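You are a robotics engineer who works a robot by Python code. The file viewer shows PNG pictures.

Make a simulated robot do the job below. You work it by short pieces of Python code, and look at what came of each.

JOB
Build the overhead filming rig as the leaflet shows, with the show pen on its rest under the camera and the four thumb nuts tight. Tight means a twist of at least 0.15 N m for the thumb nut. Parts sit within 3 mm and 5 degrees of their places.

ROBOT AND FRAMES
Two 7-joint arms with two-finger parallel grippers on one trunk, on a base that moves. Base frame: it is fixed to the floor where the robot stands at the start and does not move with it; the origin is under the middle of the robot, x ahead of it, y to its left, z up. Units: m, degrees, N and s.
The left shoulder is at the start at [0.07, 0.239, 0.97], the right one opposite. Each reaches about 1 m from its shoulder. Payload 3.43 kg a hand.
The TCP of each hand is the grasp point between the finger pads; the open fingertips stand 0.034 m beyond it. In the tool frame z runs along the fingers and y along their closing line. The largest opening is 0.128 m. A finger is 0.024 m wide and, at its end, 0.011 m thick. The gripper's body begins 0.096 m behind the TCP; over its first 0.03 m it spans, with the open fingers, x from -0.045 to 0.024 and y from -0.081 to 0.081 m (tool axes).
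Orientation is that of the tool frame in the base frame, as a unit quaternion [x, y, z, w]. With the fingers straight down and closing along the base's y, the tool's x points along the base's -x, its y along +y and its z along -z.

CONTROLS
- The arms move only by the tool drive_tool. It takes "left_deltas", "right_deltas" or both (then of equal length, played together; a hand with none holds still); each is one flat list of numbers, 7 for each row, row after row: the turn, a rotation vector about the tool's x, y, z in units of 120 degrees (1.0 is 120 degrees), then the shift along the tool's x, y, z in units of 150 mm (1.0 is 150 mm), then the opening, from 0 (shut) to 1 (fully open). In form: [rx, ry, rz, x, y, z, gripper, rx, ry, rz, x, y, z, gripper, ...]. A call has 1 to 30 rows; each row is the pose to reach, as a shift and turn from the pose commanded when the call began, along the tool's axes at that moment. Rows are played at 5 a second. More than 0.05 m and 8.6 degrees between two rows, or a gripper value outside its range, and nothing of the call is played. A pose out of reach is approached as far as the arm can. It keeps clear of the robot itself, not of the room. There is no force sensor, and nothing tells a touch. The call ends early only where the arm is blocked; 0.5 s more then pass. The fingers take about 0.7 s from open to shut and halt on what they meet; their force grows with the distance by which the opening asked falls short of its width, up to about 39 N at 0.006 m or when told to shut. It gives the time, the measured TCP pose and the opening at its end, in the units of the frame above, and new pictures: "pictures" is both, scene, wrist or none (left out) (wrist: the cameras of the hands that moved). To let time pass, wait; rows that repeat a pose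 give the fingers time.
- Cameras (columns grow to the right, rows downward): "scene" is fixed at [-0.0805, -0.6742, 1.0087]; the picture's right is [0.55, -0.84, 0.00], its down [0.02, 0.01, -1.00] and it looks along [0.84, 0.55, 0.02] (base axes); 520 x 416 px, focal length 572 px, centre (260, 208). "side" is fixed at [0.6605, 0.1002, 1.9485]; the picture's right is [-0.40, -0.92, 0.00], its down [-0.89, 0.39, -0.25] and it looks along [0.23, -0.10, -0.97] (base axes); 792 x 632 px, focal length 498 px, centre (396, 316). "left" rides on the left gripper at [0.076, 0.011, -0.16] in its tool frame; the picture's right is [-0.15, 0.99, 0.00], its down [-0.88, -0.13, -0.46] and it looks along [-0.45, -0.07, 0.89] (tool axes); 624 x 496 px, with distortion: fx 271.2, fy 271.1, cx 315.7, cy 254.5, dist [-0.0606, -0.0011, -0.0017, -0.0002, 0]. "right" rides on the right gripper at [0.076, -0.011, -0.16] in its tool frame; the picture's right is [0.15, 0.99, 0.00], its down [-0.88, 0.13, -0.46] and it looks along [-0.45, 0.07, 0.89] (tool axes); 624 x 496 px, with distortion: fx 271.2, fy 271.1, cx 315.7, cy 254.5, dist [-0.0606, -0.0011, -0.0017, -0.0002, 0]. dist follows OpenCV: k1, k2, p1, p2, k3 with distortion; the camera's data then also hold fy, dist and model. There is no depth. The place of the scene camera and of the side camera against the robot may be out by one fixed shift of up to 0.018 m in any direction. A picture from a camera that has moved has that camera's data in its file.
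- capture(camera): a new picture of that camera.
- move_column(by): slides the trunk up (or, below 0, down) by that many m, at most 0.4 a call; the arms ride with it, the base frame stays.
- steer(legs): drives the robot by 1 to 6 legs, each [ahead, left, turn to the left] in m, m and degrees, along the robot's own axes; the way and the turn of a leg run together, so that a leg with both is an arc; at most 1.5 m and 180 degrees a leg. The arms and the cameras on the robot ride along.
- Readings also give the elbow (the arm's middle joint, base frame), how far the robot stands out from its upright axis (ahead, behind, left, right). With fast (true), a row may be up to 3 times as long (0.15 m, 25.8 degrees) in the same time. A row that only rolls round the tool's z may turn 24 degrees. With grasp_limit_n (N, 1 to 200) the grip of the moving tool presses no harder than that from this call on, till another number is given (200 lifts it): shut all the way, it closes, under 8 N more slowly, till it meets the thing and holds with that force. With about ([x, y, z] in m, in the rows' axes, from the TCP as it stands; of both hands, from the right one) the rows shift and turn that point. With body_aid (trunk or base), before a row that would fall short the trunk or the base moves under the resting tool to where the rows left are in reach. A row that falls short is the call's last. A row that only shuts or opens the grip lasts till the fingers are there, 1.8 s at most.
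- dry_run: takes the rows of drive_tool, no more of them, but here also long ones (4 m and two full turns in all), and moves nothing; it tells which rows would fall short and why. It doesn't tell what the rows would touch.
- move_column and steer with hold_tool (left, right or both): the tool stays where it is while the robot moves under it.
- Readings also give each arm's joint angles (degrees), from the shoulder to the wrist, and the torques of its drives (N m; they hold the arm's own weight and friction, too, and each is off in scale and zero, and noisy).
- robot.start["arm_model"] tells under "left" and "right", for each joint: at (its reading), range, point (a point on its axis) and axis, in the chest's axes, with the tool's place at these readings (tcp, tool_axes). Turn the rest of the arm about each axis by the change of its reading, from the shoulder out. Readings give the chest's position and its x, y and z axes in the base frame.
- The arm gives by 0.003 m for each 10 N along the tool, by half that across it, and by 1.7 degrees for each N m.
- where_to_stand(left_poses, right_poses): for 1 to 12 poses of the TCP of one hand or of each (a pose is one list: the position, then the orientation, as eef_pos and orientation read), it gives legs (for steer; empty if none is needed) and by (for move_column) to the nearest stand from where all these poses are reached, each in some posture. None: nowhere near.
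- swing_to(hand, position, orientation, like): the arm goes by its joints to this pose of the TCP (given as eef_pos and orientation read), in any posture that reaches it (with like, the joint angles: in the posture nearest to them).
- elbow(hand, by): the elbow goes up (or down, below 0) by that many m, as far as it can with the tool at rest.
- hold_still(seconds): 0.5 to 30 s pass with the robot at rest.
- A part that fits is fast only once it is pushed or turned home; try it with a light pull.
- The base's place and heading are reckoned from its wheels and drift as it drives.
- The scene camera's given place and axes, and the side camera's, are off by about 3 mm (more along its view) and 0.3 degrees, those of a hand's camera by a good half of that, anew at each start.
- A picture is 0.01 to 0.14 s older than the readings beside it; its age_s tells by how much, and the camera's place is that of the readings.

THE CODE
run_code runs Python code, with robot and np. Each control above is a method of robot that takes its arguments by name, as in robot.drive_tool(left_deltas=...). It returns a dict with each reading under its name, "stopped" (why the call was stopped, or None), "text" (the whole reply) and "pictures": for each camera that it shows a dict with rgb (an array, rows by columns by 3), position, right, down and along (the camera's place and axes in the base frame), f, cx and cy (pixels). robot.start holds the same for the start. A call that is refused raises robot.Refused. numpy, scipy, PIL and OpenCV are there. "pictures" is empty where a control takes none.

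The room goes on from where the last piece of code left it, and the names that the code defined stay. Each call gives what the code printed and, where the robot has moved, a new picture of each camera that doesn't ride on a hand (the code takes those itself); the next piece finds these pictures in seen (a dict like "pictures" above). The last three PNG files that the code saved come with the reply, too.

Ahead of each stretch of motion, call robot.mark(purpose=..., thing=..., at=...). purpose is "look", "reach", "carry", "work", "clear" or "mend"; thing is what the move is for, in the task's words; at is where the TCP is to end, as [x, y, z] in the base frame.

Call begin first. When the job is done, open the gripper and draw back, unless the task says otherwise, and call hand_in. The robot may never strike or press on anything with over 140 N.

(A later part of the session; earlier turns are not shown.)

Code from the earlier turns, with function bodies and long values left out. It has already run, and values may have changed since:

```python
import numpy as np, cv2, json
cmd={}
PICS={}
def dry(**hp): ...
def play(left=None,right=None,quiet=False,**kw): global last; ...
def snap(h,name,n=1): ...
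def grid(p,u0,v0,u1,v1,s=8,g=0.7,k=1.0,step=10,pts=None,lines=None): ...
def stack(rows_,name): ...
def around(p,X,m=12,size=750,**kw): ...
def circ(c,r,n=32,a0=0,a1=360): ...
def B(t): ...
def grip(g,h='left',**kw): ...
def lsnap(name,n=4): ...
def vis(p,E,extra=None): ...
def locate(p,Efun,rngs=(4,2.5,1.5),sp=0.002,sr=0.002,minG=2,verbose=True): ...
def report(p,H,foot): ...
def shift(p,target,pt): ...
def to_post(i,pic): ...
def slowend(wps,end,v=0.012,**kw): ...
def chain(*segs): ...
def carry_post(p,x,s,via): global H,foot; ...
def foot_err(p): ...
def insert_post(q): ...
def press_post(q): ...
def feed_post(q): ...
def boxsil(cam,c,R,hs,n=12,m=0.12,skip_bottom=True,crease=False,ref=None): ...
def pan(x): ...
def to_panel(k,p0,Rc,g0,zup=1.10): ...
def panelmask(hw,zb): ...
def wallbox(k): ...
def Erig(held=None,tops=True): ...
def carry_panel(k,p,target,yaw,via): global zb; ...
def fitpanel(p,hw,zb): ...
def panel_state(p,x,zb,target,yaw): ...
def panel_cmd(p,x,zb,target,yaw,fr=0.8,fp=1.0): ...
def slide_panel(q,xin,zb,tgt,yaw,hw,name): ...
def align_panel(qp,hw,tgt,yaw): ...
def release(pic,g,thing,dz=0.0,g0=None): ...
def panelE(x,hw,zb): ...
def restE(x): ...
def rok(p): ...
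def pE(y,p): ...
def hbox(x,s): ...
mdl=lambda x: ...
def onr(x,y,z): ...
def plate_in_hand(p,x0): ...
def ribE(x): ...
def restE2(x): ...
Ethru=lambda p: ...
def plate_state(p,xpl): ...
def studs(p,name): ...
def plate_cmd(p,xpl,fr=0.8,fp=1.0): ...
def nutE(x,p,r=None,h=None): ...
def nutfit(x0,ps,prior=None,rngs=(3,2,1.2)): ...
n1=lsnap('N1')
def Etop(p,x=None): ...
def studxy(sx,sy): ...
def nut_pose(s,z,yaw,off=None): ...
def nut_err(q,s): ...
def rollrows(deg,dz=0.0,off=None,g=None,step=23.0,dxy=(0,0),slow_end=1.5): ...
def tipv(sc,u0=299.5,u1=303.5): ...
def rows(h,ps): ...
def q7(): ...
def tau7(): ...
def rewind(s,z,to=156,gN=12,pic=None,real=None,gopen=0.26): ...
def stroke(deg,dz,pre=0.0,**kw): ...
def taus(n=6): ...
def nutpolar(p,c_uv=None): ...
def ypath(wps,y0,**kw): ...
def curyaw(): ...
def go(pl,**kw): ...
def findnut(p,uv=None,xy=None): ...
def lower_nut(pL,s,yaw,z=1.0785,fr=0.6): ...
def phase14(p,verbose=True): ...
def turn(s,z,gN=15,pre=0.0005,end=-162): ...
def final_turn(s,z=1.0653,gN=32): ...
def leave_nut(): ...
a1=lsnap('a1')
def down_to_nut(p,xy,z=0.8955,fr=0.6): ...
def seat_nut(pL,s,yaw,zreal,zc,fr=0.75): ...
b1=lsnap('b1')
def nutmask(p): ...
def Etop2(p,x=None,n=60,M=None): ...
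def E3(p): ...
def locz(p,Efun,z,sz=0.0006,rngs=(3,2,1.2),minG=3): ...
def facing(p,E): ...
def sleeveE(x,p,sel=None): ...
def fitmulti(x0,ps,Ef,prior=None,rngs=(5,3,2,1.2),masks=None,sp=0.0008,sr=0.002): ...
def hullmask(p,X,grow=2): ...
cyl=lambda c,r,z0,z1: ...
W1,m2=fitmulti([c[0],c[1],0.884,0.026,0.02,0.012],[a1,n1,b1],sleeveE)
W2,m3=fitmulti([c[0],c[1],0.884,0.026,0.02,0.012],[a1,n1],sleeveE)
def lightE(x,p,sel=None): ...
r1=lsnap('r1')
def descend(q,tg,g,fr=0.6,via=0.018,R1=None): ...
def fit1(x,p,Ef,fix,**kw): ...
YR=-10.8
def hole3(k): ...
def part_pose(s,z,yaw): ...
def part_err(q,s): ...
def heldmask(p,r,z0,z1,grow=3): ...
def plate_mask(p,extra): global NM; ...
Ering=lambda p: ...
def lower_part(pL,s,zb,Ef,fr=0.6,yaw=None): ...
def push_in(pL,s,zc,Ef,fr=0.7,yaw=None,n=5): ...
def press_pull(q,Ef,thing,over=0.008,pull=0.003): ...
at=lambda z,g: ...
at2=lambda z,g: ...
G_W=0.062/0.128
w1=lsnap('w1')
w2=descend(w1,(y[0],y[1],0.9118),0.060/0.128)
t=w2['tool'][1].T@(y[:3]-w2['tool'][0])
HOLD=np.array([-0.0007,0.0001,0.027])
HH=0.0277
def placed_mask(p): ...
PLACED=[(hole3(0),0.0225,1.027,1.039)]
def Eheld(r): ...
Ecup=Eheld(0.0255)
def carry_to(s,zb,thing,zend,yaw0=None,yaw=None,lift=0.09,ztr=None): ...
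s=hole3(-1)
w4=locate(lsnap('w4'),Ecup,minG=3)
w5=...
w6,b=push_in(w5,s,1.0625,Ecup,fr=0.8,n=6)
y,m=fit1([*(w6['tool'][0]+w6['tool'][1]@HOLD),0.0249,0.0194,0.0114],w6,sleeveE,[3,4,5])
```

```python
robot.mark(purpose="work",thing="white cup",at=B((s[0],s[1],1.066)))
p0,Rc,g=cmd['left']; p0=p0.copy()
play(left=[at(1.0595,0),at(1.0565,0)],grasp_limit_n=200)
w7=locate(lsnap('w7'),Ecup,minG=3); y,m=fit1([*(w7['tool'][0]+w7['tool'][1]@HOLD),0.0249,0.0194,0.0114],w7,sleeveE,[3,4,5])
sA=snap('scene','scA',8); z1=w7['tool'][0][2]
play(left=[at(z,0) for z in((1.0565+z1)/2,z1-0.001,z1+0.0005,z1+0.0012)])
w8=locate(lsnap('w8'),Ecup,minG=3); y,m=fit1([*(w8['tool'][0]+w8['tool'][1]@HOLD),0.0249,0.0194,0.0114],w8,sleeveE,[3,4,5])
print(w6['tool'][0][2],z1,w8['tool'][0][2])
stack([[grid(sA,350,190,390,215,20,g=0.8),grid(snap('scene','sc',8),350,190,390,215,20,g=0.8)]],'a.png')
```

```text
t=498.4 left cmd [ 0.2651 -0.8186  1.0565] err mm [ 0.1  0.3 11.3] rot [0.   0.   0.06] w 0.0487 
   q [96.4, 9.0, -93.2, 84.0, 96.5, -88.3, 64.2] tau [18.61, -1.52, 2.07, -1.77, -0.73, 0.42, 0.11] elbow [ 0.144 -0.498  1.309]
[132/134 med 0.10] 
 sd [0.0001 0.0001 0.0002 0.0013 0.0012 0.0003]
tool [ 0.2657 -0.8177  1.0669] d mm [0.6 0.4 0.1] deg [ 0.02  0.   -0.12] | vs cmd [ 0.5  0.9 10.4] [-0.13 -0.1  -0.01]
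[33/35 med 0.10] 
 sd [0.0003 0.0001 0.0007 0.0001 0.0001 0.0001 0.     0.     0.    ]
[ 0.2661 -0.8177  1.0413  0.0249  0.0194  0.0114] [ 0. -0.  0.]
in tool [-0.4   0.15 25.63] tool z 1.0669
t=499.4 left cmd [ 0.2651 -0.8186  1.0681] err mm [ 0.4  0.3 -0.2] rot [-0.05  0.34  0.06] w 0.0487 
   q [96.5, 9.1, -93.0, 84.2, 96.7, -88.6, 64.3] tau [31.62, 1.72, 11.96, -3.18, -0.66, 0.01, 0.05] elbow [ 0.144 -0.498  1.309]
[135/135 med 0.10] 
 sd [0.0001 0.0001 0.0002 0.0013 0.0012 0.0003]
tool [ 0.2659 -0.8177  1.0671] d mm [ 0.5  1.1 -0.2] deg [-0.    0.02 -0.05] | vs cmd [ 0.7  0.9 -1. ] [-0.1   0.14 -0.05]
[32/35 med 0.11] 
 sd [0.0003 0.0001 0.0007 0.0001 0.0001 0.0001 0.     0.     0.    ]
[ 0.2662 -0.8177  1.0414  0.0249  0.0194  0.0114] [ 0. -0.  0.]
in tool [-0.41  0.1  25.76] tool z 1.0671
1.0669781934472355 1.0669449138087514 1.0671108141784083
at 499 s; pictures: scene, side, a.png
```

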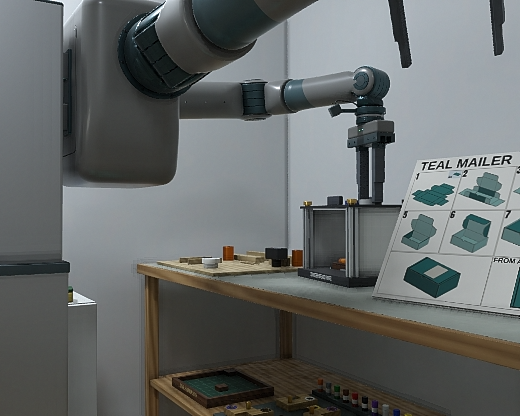

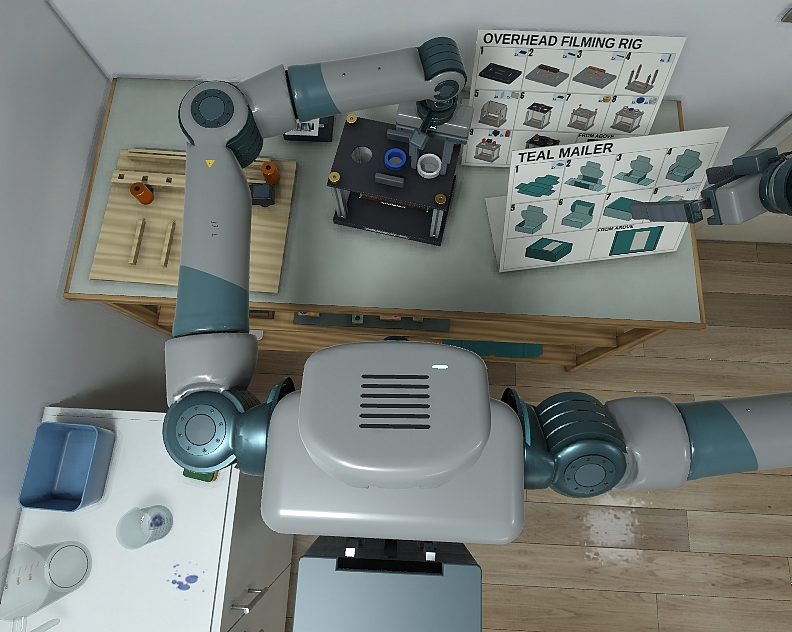

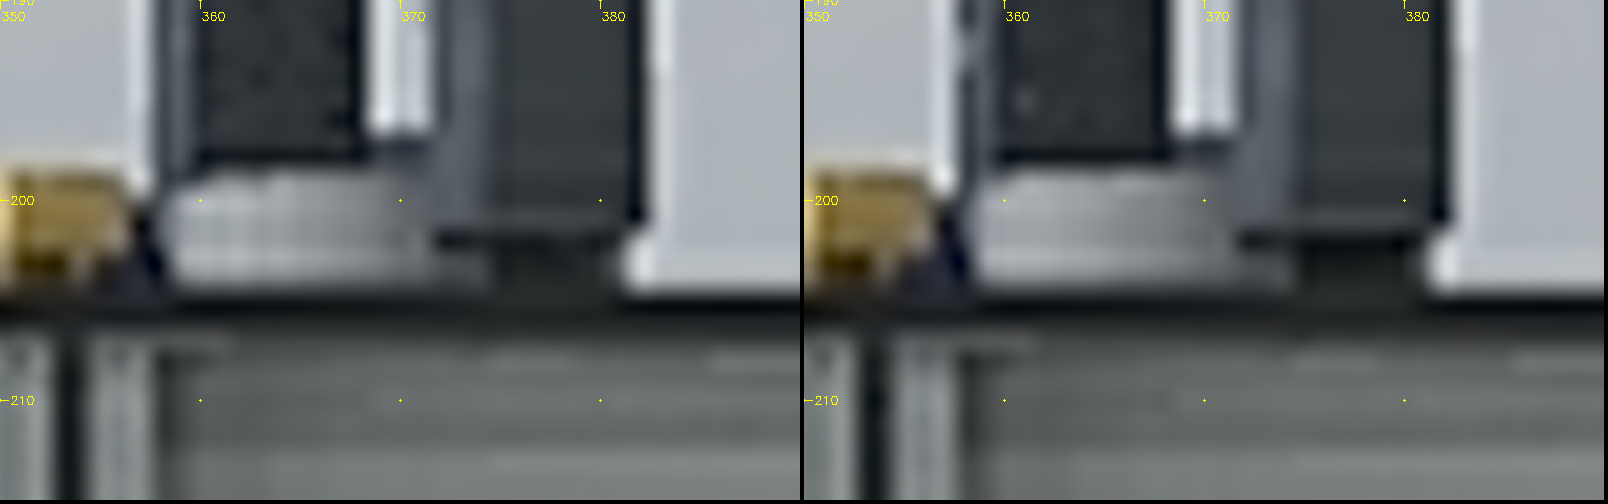

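```python
sc=snap('scene','sc',10)
stack([[grid(a1,0,158,85,232,10,step=10,g=1.0),grid(sc,198,252,224,272,34,g=1.0)],[grid(r1,42,268,110,326,12,step=10,g=1.0),grid(sc,345,193,385,215,24,g=0.6)]],'a.png')
print((np.array([*W2[:2],0.88])-sc['position'])@sc['along'],(np.array([*s,1.03])-sc['position'])@sc['along'])
I=sc['f32']@[0.3,0.59,0.11]; print(I[253:272,200:222].round(0).astype(int))
```

```text
1.5956931096201417 1.2911192292337508
[[140 141 141 141 141 141 141 140 140 140 139 140 140 140 139 139 139 137 137 137 136 140]
 [141 141 141 141 141 141 140 140 140 140 140 139 140 139 139 138 138 137 135 136 135 139]
 [143 142 143 145 145 144 143 141 141 141 143 143 142 140 139 139 138 137 136 136 136 140]
 [155 156 154 135 133 153 159 157 157 159 162 125 145 139 136 136 135 133 133 133 136 140]
 [ 75  60  56  40  31  35  32  33  30  33  35  32 116 128 126 126 124 137 137 141 153 144]
 [119 125 226 238 200 224 226 235 223 232 241 246 242 239 230 230 220 242 254 198  62  59]
 [ 80  67 201 182 179 193 188 183 181 175 168 163 148 141 137  96  90  92  90 102  64  62]
 [ 69  66 204 181 172 171 169 166 164 157 149 141 131 123 116 102  97 107 102 113  74  70]
 [ 72  62 208 183 171 168 167 163 161 152 145 138 131 124 119 106 101 111 102 111  79  66]
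 [ 63  61 222 192 173 168 163 158 154 147 138 130 121 115 109 102  97 107  97  98  60  55]
 [ 44  31  78 113 136 165 160 157 146 142 137 136 131 127 122  65  66  71 166 175 178 199]
 [178 176 169 162 129 123 115 106  99  95  91  88  83  75  73  66  71  66 174 165 157 152]
 [153 159 169 155 147 138 135 105 100  94  87  80  72  86  85  90  93  60 160 161 164 172]
 [165 162 165 154 127 140 146 129 124 121 117 111 103 105  92  75  66  61 168 164 147 144]
 [176 174 170 157 117 135 126 104  86  90  84  78  70  76  70  60  60  51 153 152 167 173]
 [151 153 147 155 145 146 126 106 125 121 114 109 104  98 100 107 135 153 133 127 138 148]
 [176 184 176 169 158 161 173 171 178 177 172 168 161 142 137 135 137 154 161 159 159 147]
 [158 171 178 178 175 172 170 164 156 153 156 167 170 156 154 148 147 148 148 144 151 158]
 [ 92  90 100 117 137 164 176 177 179 175 166 158 155 143 152 162 168 168 170 169 164 164]]
at 499 s; pictures: a.png
```

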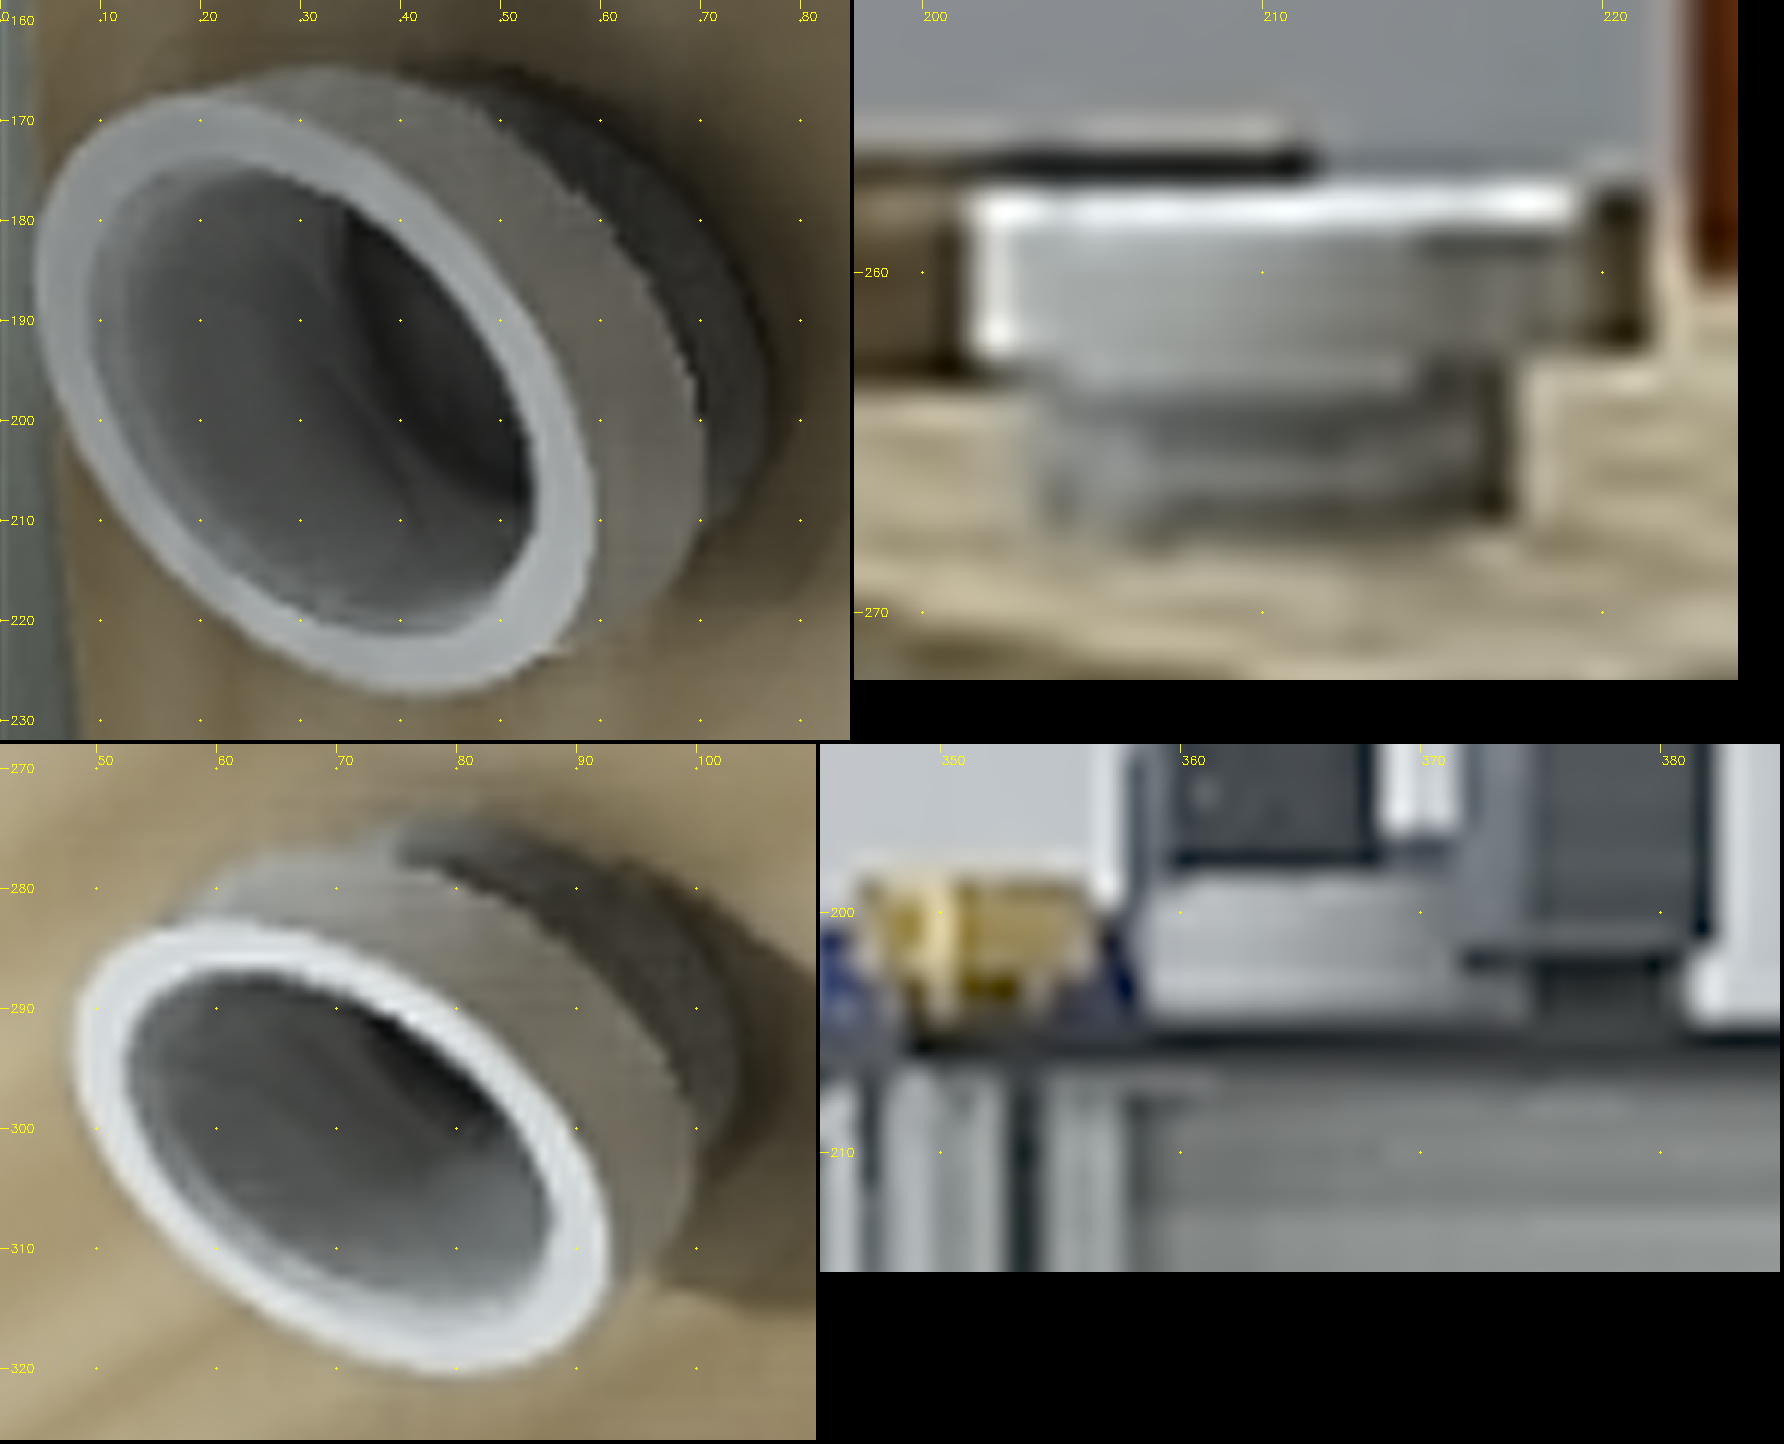

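```python
def sleeveE2(x,p,sel=None):
    A=circ((x[0],x[1],x[2]),x[3],60); Bq=circ((x[0],x[1],x[2]-x[5]),x[3],60); C=circ((x[0],x[1],x[2]),x[4],60); D=circ((x[0],x[1],x[6]),x[7],60)
    E=np.vstack([A,Bq,C,D])
    if sel is None:
        d=np.linalg.norm(p['position'][:2]-x[:2])
        return np.r_[np.abs(facing(p,A))>0.3*d,facing(p,Bq)>0.5*d,facing(p,C)>0.3*d,facing(p,D)>0.75*d]&vis(p,E)
    return E[sel]
out=[]
for p,W in ((a1,W2),(a1,W1),(r1,W1)):
    x0=np.r_[W[:2],0.885,0.025,0.0193,0.012,0.858,0.0205]
    y,m=fitmulti(x0,[p],sleeveE2,prior=lambda y:np.r_[(y[3]-0.025)/5e-5,(y[6]-0.858)/1e-4],sp=1e-3,rngs=(3,2,1.2))
    out.append(around(m[0][0],m[0][1][:,:3],m=5,size=560,step=0))
stack([out],'a.png')
for p in (w4,w5,w6): 
    c=p['tool'][0]+p['tool'][1]@HOLD
    y,m=fitmulti(np.r_[c,0.025,0.0194,0.012,c[2]+0.3,0.01],[p],lambda x,p,sel=None:(sleeveE2(x,p)&(np.arange(240)<180)) if sel is None else sleeveE2(x,p,sel),prior=lambda y:np.r_[(y[3]-0.025)/5e-5,(y[6]-c[2]-0.3)/1e-4,(y[7]-0.01)/1e-4],sp=1e-5,rngs=(2,1.2))
```

```text
[95/95 med 0.10] 
 sd [0.0011 0.0011 0.001  0.     0.0001 0.0001 0.0001 0.001  0.001  0.001  0.0009]
[ 0.0925 -0.3585  0.884   0.025   0.0198  0.012   0.858   0.0193] [ 0.  -0.  -0.5]
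[88/96 med 0.12] 
 sd [0.001  0.0011 0.0011 0.     0.0001 0.0002 0.0001 0.0008 0.001  0.001  0.001 ]
[ 0.1938 -0.3635  0.8845  0.025   0.0196  0.0119  0.858   0.0216] [ 0.  -0.   0.1]
[98/101 med 0.10] 
 sd [0.001  0.0014 0.0011 0.     0.0001 0.0001 0.0001 0.0014 0.001  0.001  0.0009]
[ 0.1926 -0.3634  0.8836  0.025   0.0198  0.012   0.858   0.0198] [ 0.  -0.   0.1]
[56/67 med 0.11] 
 sd [0.0002 0.0001 0.0006 0.     0.0001 0.0005 0.0001 0.0001 0.     0.     0.    ]
[ 0.266  -0.818   1.0822  0.025   0.0196  0.0119  1.3821  0.01  ] [ 0. -0.  0.]
[62/67 med 0.10] 
 sd [0.0002 0.0001 0.0005 0.     0.0001 0.0004 0.0001 0.0001 0.     0.     0.    ]
[ 0.2655 -0.8196  1.0583  0.025   0.0197  0.0123  1.3587  0.01  ] [ 0. -0.  0.]
[65/67 med 0.11] 
 sd [0.0002 0.0001 0.0005 0.     0.0001 0.0004 0.0001 0.0001 0.     0.     0.    ]
[ 0.2667 -0.8178  1.0398  0.025   0.0196  0.0119  1.34    0.01  ] [ 0. -0.  0.]
at 499 s; pictures: a.png
```

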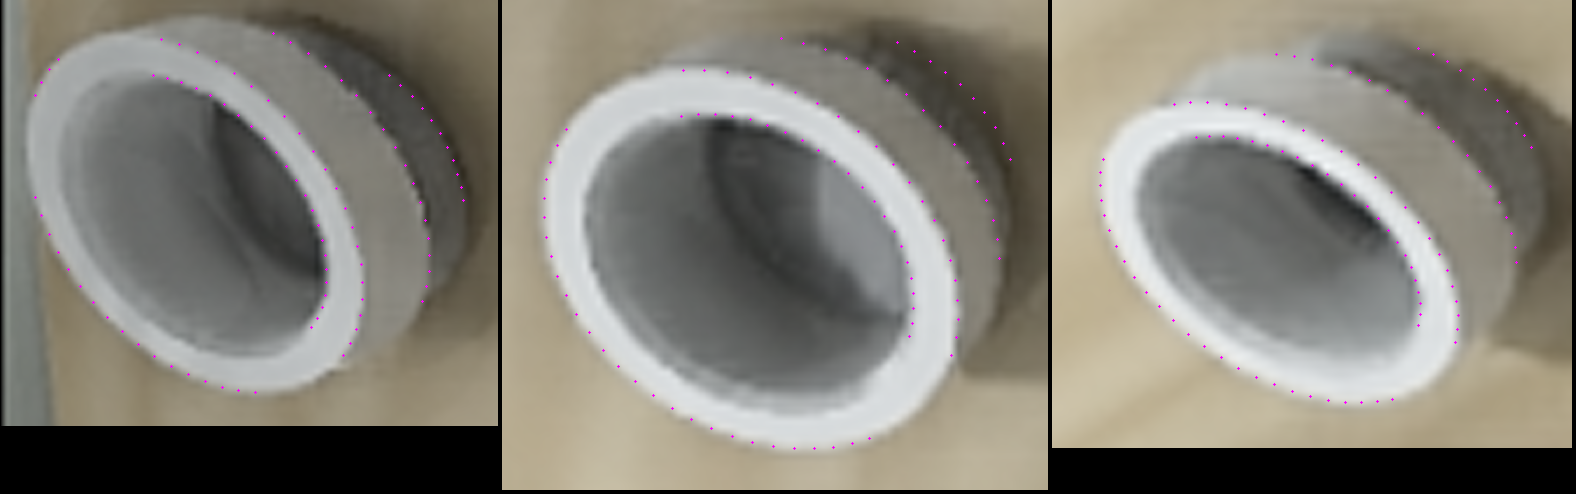

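```python
def let_go(thing,z,g):
    p0,Rc,_=cmd['left']; p0=p0.copy(); robot.mark(purpose="clear",thing=thing,at=B((p0[0],p0[1],z+0.045)))
    rs=[(np.array([p0[0],p0[1],z]),Rc,0.0)] if abs(p0[2]-z)>0.002 else []
    play(left=rs+[(np.array([p0[0],p0[1],z]),Rc,g)],quiet=True); return cmd['left'][0].copy()
def fetch(pc,xy,zh,g0,g,thing,zend,yaw=None,zup=1.115):
    yaw=YR if yaw is None else yaw; y0=curyaw()
    robot.mark(purpose="reach",thing=thing,at=B((xy[0],xy[1],zend)))
    f=(-0.53-pc[1])/(xy[1]-pc[1])
    pl=ypath([((pc[0],pc[1],zup),y0,g0),((pc[0]+(xy[0]-pc[0])*f,-0.53,zup-0.005),y0+(yaw-y0)*f*0.8,g),((xy[0],xy[1]-0.008,zh+0.045),yaw,g),((xy[0],xy[1],zh),yaw,g)],y0,v=0.043,w=8.4,blend=0.025)
    print(len(pl)); dry(left=pl); go(pl)
pc=let_go("white cup",1.0668,0.059/0.128)
PLACED.append((hole3(-1),0.0255,1.027,1.039))
fetch(pc,W2[:2],0.95,0.059/0.128,G_W,"white cup",0.912)
v1=lsnap('v1'); y,m=fit1([W2[0],W2[1],0.885,0.025,0.0193,0.0114],v1,sleeveE,[3,4,5])
stack([[around(v1,m[0][1][:,:3],m=70,size=700)]],'a.png')
```

```text
16
every row is in reach
t=504.6 left cmd [ 0.0929 -0.3587  0.95  ] err mm [ 1.3  0.5 -0.1] rot [ 0.2   0.26 -0.09] w 0.0613 
   q [85.8, 75.8, -99.2, 125.1, 81.5, -79.9, 39.6] tau [14.83, 0.05, 10.9, 0.7, -0.13, 0.23, 0.12] elbow [-0.142 -0.123  1.25 ]
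[42/45 med 0.15] 
 sd [0.0003 0.0001 0.0009 0.0001 0.0001 0.0001 0.     0.     0.    ]
[ 0.093  -0.3579  0.8847  0.025   0.0193  0.0114] [ 0. -0.  0.]
in tool [ 0.66  0.18 64.84] tool z 0.9496
at 505 s; pictures: scene, side, a.png
```

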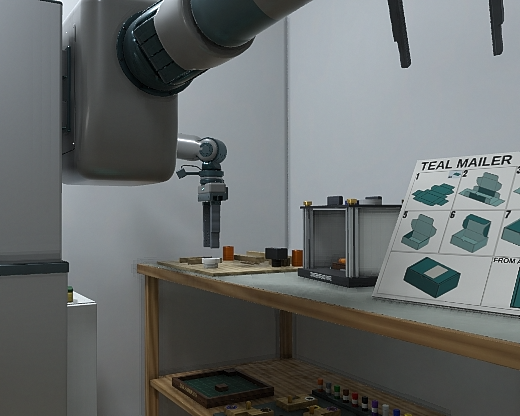

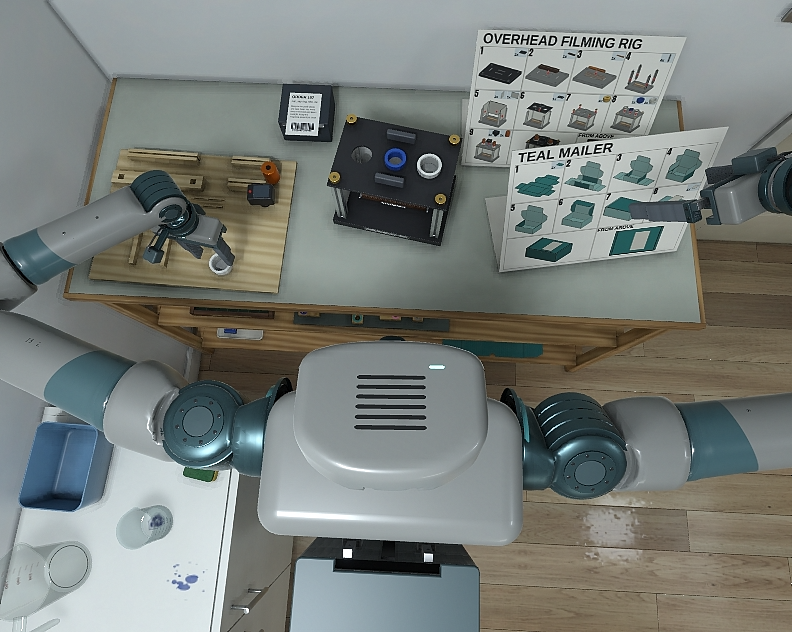

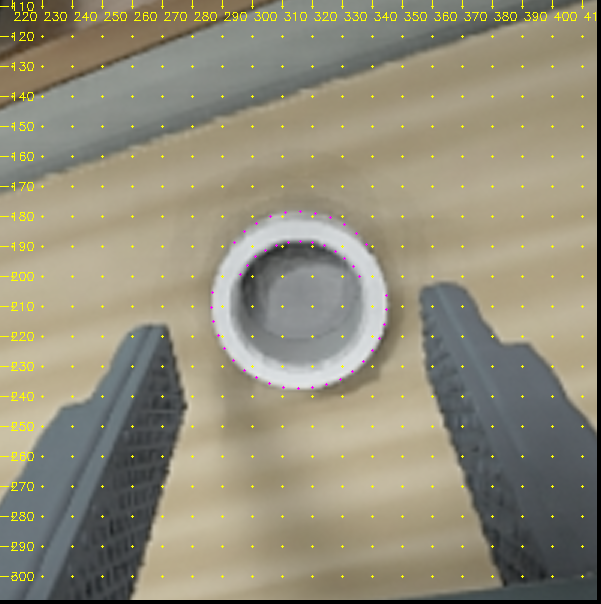

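```python
v2=descend(v1,(y[0]+0.0003,y[1],0.9112),0.060/0.128)
y,m=fit1(y,v2,sleeveE,[3,4,5])
t=v2['tool'][1].T@(y[:3]-v2['tool'][0])
assert abs(t[0])<0.004 and abs(t[1])<0.003 and 0.0235<t[2]<0.029
grip(0.0,grasp_limit_n=200); v3=lsnap('v3')
def cup_in_hand(p,c):
    y,m=fitmulti(np.r_[c,0.025,0.0196,0.012,c[2]+0.3,0.01],[p],lambda x,p,sel=None:(sleeveE2(x,p)&(np.arange(240)<180)) if sel is None else sleeveE2(x,p,sel),prior=lambda y:np.r_[(y[3]-0.025)/5e-5,(y[5]-0.012)/1e-4,(y[6]-c[2]-0.3)/1e-4,(y[7]-0.01)/1e-4],sp=1e-5,rngs=(2.5,1.5,1.2))
    t=p['tool'][1].T@(y[:3]-p['tool'][0]); print('in tool',(t*1000).round(2)); return t
t=cup_in_hand(v3,y[:3]); cup_in_hand(w6,w6['tool'][0]+w6['tool'][1]@HOLD)
assert 0.046<v3['w']<0.051
HOLD=t.copy(); HH=0.026+0.0007
s=hole3(1)
carry_to(s,1.052,"white cup",1.066)
v4=locate(lsnap('v4'),Ecup,minG=3); b=part_err(v4,s); HOLD=(HOLD+cup_in_hand(v4,v4['tool'][0]+v4['tool'][1]@HOLD))/2
stack([[grid(v4,50,60,480,340,3,pts=v4['E'][:,:3],step=20)]],'a.png')
if np.linalg.norm(b[:2]-s)<0.005:
    v5,b=lower_part(v4,s,1.030,Ecup)
```

```text
t=506.1 left cmd [ 0.0933 -0.3579  0.9112] err mm [ 0.5  1.1 -0.3] rot [-0.02  0.11 -0.03] w 0.0603 
   q [81.3, 74.8, -100.7, 123.4, 77.3, -75.3, 39.8] tau [15.23, 2.65, 10.37, 0.49, -0.22, 0.19, 0.03] elbow [-0.137 -0.13   1.238]
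[43/45 med 0.10] 
 sd [0.0002 0.0001 0.0007 0.0001 0.0001 0.0001 0.     0.     0.    ]
[ 0.0913 -0.3581  0.8855  0.025   0.0194  0.0114] [ 0. -0.  0.]
in tool [ 1.43 -0.25 25.08] tool z 0.9106
t=507.0 left cmd [ 0.0933 -0.3579  0.9112] err mm [0.2 1.  0. ] rot [-0.03  0.23 -0.03] w 0.0482 
   q [81.3, 74.8, -100.7, 123.3, 77.5, -75.5, 39.8] tau [17.01, 3.22, 11.04, 1.32, -0.08, 0.05, 0.12] elbow [-0.137 -0.13   1.238]
[63/63 med 0.10] 
 sd [0.0002 0.0001 0.0005 0.     0.0001 0.0001 0.0001 0.0001 0.     0.     0.    ]
[ 0.0914 -0.3578  0.8854  0.025   0.0196  0.012   1.1855  0.01  ] [ 0. -0.  0.]
in tool [ 0.98  0.14 25.54]
[65/67 med 0.10] 
 sd [0.0002 0.0001 0.0005 0.     0.0001 0.0001 0.0001 0.0001 0.     0.     0.    ]
[ 0.2668 -0.8178  1.0398  0.025   0.0196  0.012   1.34    0.01  ] [ 0. -0.  0.]
in tool [-1.07  0.09 27.21]
14
every row is in reach
t=510.4 left cmd [ 0.2939 -0.6773  1.1042] err mm [-2.6 -1.6 -0.1] rot [0.11 0.02 0.02] w 0.0482 
   q [98.6, 24.6, -91.7, 89.8, 97.6, -91.7, 54.6] tau [30.78, -2.44, 12.09, -1.96, -0.17, 0.15, 0.15] elbow [ 0.12  -0.382  1.326]
[153/153 med 0.10] 
 sd [0.0001 0.0001 0.0002 0.0012 0.0011 0.0004]
tool [ 0.2925 -0.6778  1.1036] d mm [0.8 0.9 0.7] deg [ 0.02  0.   -0.17] | vs cmd [-1.4 -0.5 -0.7] [-0.09 -0.14  0.01]
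bottom vs hole mm [-1.22 -0.57] z 1.0513 tilt deg [ 0.14 -0.09] yaw -10.8
[53/64 med 0.12] 
 sd [0.0002 0.0001 0.0005 0.     0.0001 0.0001 0.0001 0.0001 0.     0.     0.    ]
[ 0.2916 -0.6775  1.0785  0.025   0.0197  0.012   1.378   0.01  ] [ 0. -0.  0.]
in tool [ 1.09  0.17 25.04]
t=512.4 left cmd [ 0.2939 -0.6773  1.082 ] err mm [ 0.1  0.5 -0.9] rot [0.11 0.02 0.17] w 0.0482 
   q [96.7, 24.9, -92.2, 90.1, 96.0, -90.4, 54.6] tau [31.61, -1.63, 12.9, -0.97, -0.13, 0.18, 0.2] elbow [ 0.118 -0.383  1.312]
[145/148 med 0.10] 
 sd [0.0001 0.0001 0.0001 0.0011 0.0011 0.0004]
tool [ 0.2942 -0.6762  1.0816] d mm [0.4 0.5 1. ] deg [-0.01  0.02 -0.03] | vs cmd [ 0.3  1.1 -0.4] [-0.02 -0.09  0.02]
bottom vs hole mm [0.34 1.09] z 1.0296 tilt deg [ 0.09 -0.02] yaw -10.8
at 512 s; pictures: scene, side, a.png
```

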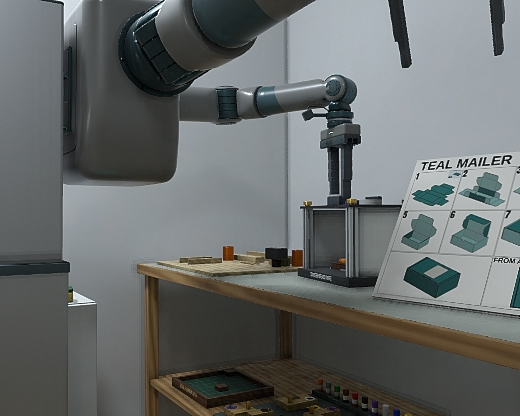

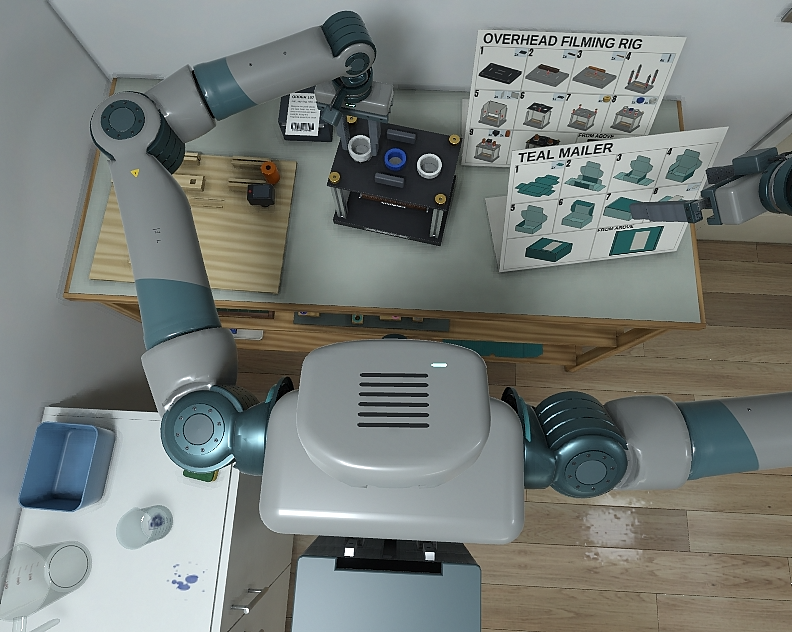

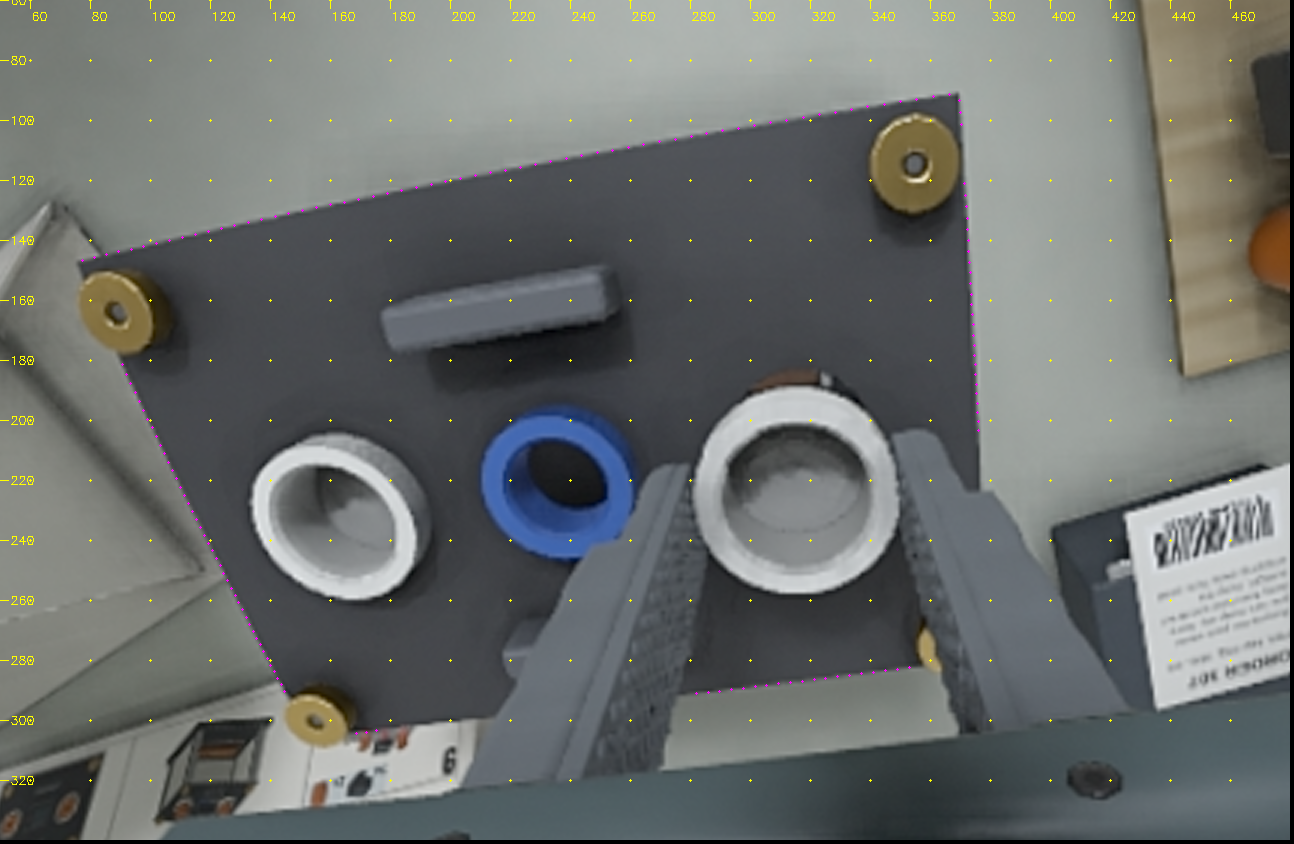

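```python
v6,b=push_in(v5,s,1.062,Ecup,fr=0.7,n=6)
if v6['tool'][0][2]<1.068:
    robot.mark(purpose="work",thing="white cup",at=B((s[0],s[1],1.065)))
    p0,Rc,g=cmd['left']; p0=p0.copy(); z1=v6['tool'][0][2]
    play(left=[at(z1-0.0065,0),at(z1-0.009,0)])
    v7=locate(lsnap('v7'),Ecup,minG=3); z1=v7['tool'][0][2]; cup_in_hand(v7,v7['tool'][0]+v7['tool'][1]@HOLD)
    play(left=[at(z,0) for z in(z1-0.0045,z1-0.001,z1+0.0005,z1+0.0013)])
    v8=locate(lsnap('v8'),Ecup,minG=3); print(v6['tool'][0][2],z1,v8['tool'][0][2])
stack([[grid(snap('scene','sc',8),315,185,390,220,16,g=0.8)]],'a.png')
```

```text
t=514.1 left cmd [ 0.2939 -0.6773  1.062 ] err mm [0.5 0.1 2.3] rot [-0.11 -0.02  0.02] w 0.0482 
   q [95.3, 24.9, -92.6, 90.1, 94.7, -89.4, 54.6] tau [28.16, -3.25, 9.67, -1.78, -0.06, 0.35, 0.12] elbow [ 0.121 -0.383  1.304]
[124/128 med 0.10] 
 sd [0.0001 0.0002 0.0003 0.0019 0.0013 0.0004]
tool [ 0.2942 -0.6766  1.065 ] d mm [0.5 0.5 0.8] deg [-0.01  0.01 -0.03] | vs cmd [0.2 0.7 3. ] [-0.09 -0.04 -0.  ]
bottom vs hole mm [0.28 0.66] z 1.013 tilt deg [ 0.04 -0.09] yaw -10.8
t=514.6 left cmd [ 0.2939 -0.6773  1.056 ] err mm [0.5 0.1 8.3] rot [-0.11 -0.02  0.02] w 0.0482 
   q [95.2, 24.8, -92.6, 90.0, 94.6, -89.4, 54.5] tau [20.94, -4.64, 6.15, -1.04, 0.0, 0.8, 0.15] elbow [ 0.12  -0.384  1.304]
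[124/127 med 0.10] 
 sd [0.0001 0.0002 0.0003 0.0019 0.0013 0.0004]
tool [ 0.2941 -0.6766  1.065 ] d mm [0.4 0.4 0.7] deg [-0.01  0.01 -0.02] | vs cmd [0.2 0.7 9. ] [-0.09 -0.12  0.02]
[61/64 med 0.10] 
 sd [0.0002 0.0001 0.0005 0.     0.0001 0.0001 0.0001 0.0001 0.     0.     0.    ]
[ 0.2931 -0.6763  1.0399  0.025   0.0197  0.012   1.3397  0.01  ] [ 0. -0.  0.]
in tool [ 1.1   0.2  25.01]
t=515.5 left cmd [ 0.2939 -0.6773  1.0663] err mm [ 0.3 -0.5 -1.4] rot [-0.02  0.11  0.02] w 0.0482 
   q [95.3, 24.8, -92.4, 90.1, 94.7, -89.6, 54.7] tau [31.75, -2.33, 12.83, -1.89, -0.11, 0.16, 0.09] elbow [ 0.12  -0.384  1.304]
[126/127 med 0.10] 
 sd [0.0001 0.0002 0.0003 0.0019 0.0012 0.0004]
tool [ 0.2947 -0.6771  1.0652] d mm [1.1 0.3 0.4] deg [-0.01 -0.04 -0.11] | vs cmd [ 0.7  0.3 -1. ] [-0.02  0.04 -0.01]
1.0650092859884113 1.0649596542022177 1.0652325019195856
at 516 s; pictures: scene, side, a.png
```

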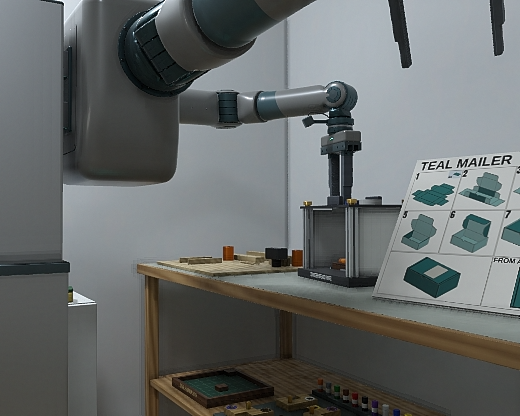

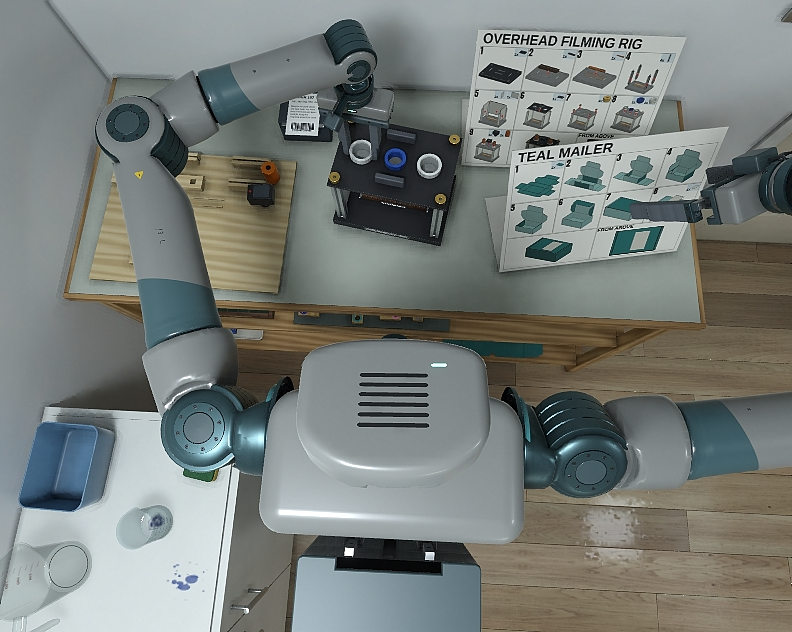

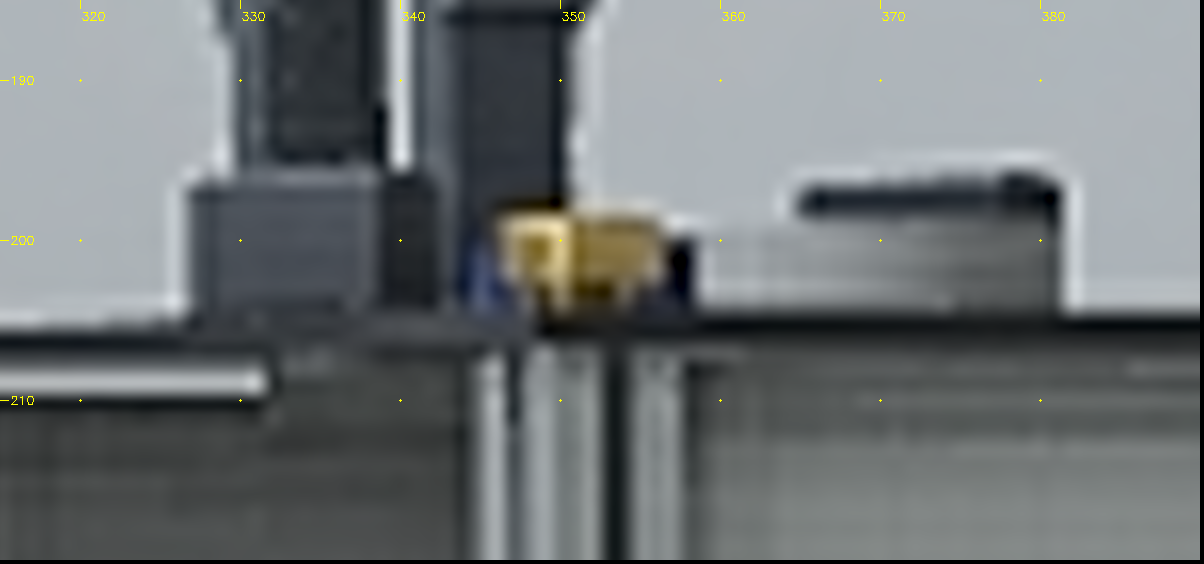

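```python
p=PICS['R1']; im=grid(p,95,0,500,130,4,step=0,g=0.7)[::-1,::-1]
im2=grid(p,140,0,260,70,10,step=0,g=0.55)[::-1,::-1]
stack([[im],[im2]],'a.png')
sc=snap('scene','sc',8)
stack([[grid(b1,150,95,275,200,7,step=10,g=0.6),grid(n1,130,262,230,335,7,step=10,g=0.6)],[grid(sc,258,240,305,272,20,g=0.6),grid(PICS['sd2'],240,175,285,212,18,g=0.6)]],'b.png')
```

```text
at 516 s; pictures: a.png, b.png
```

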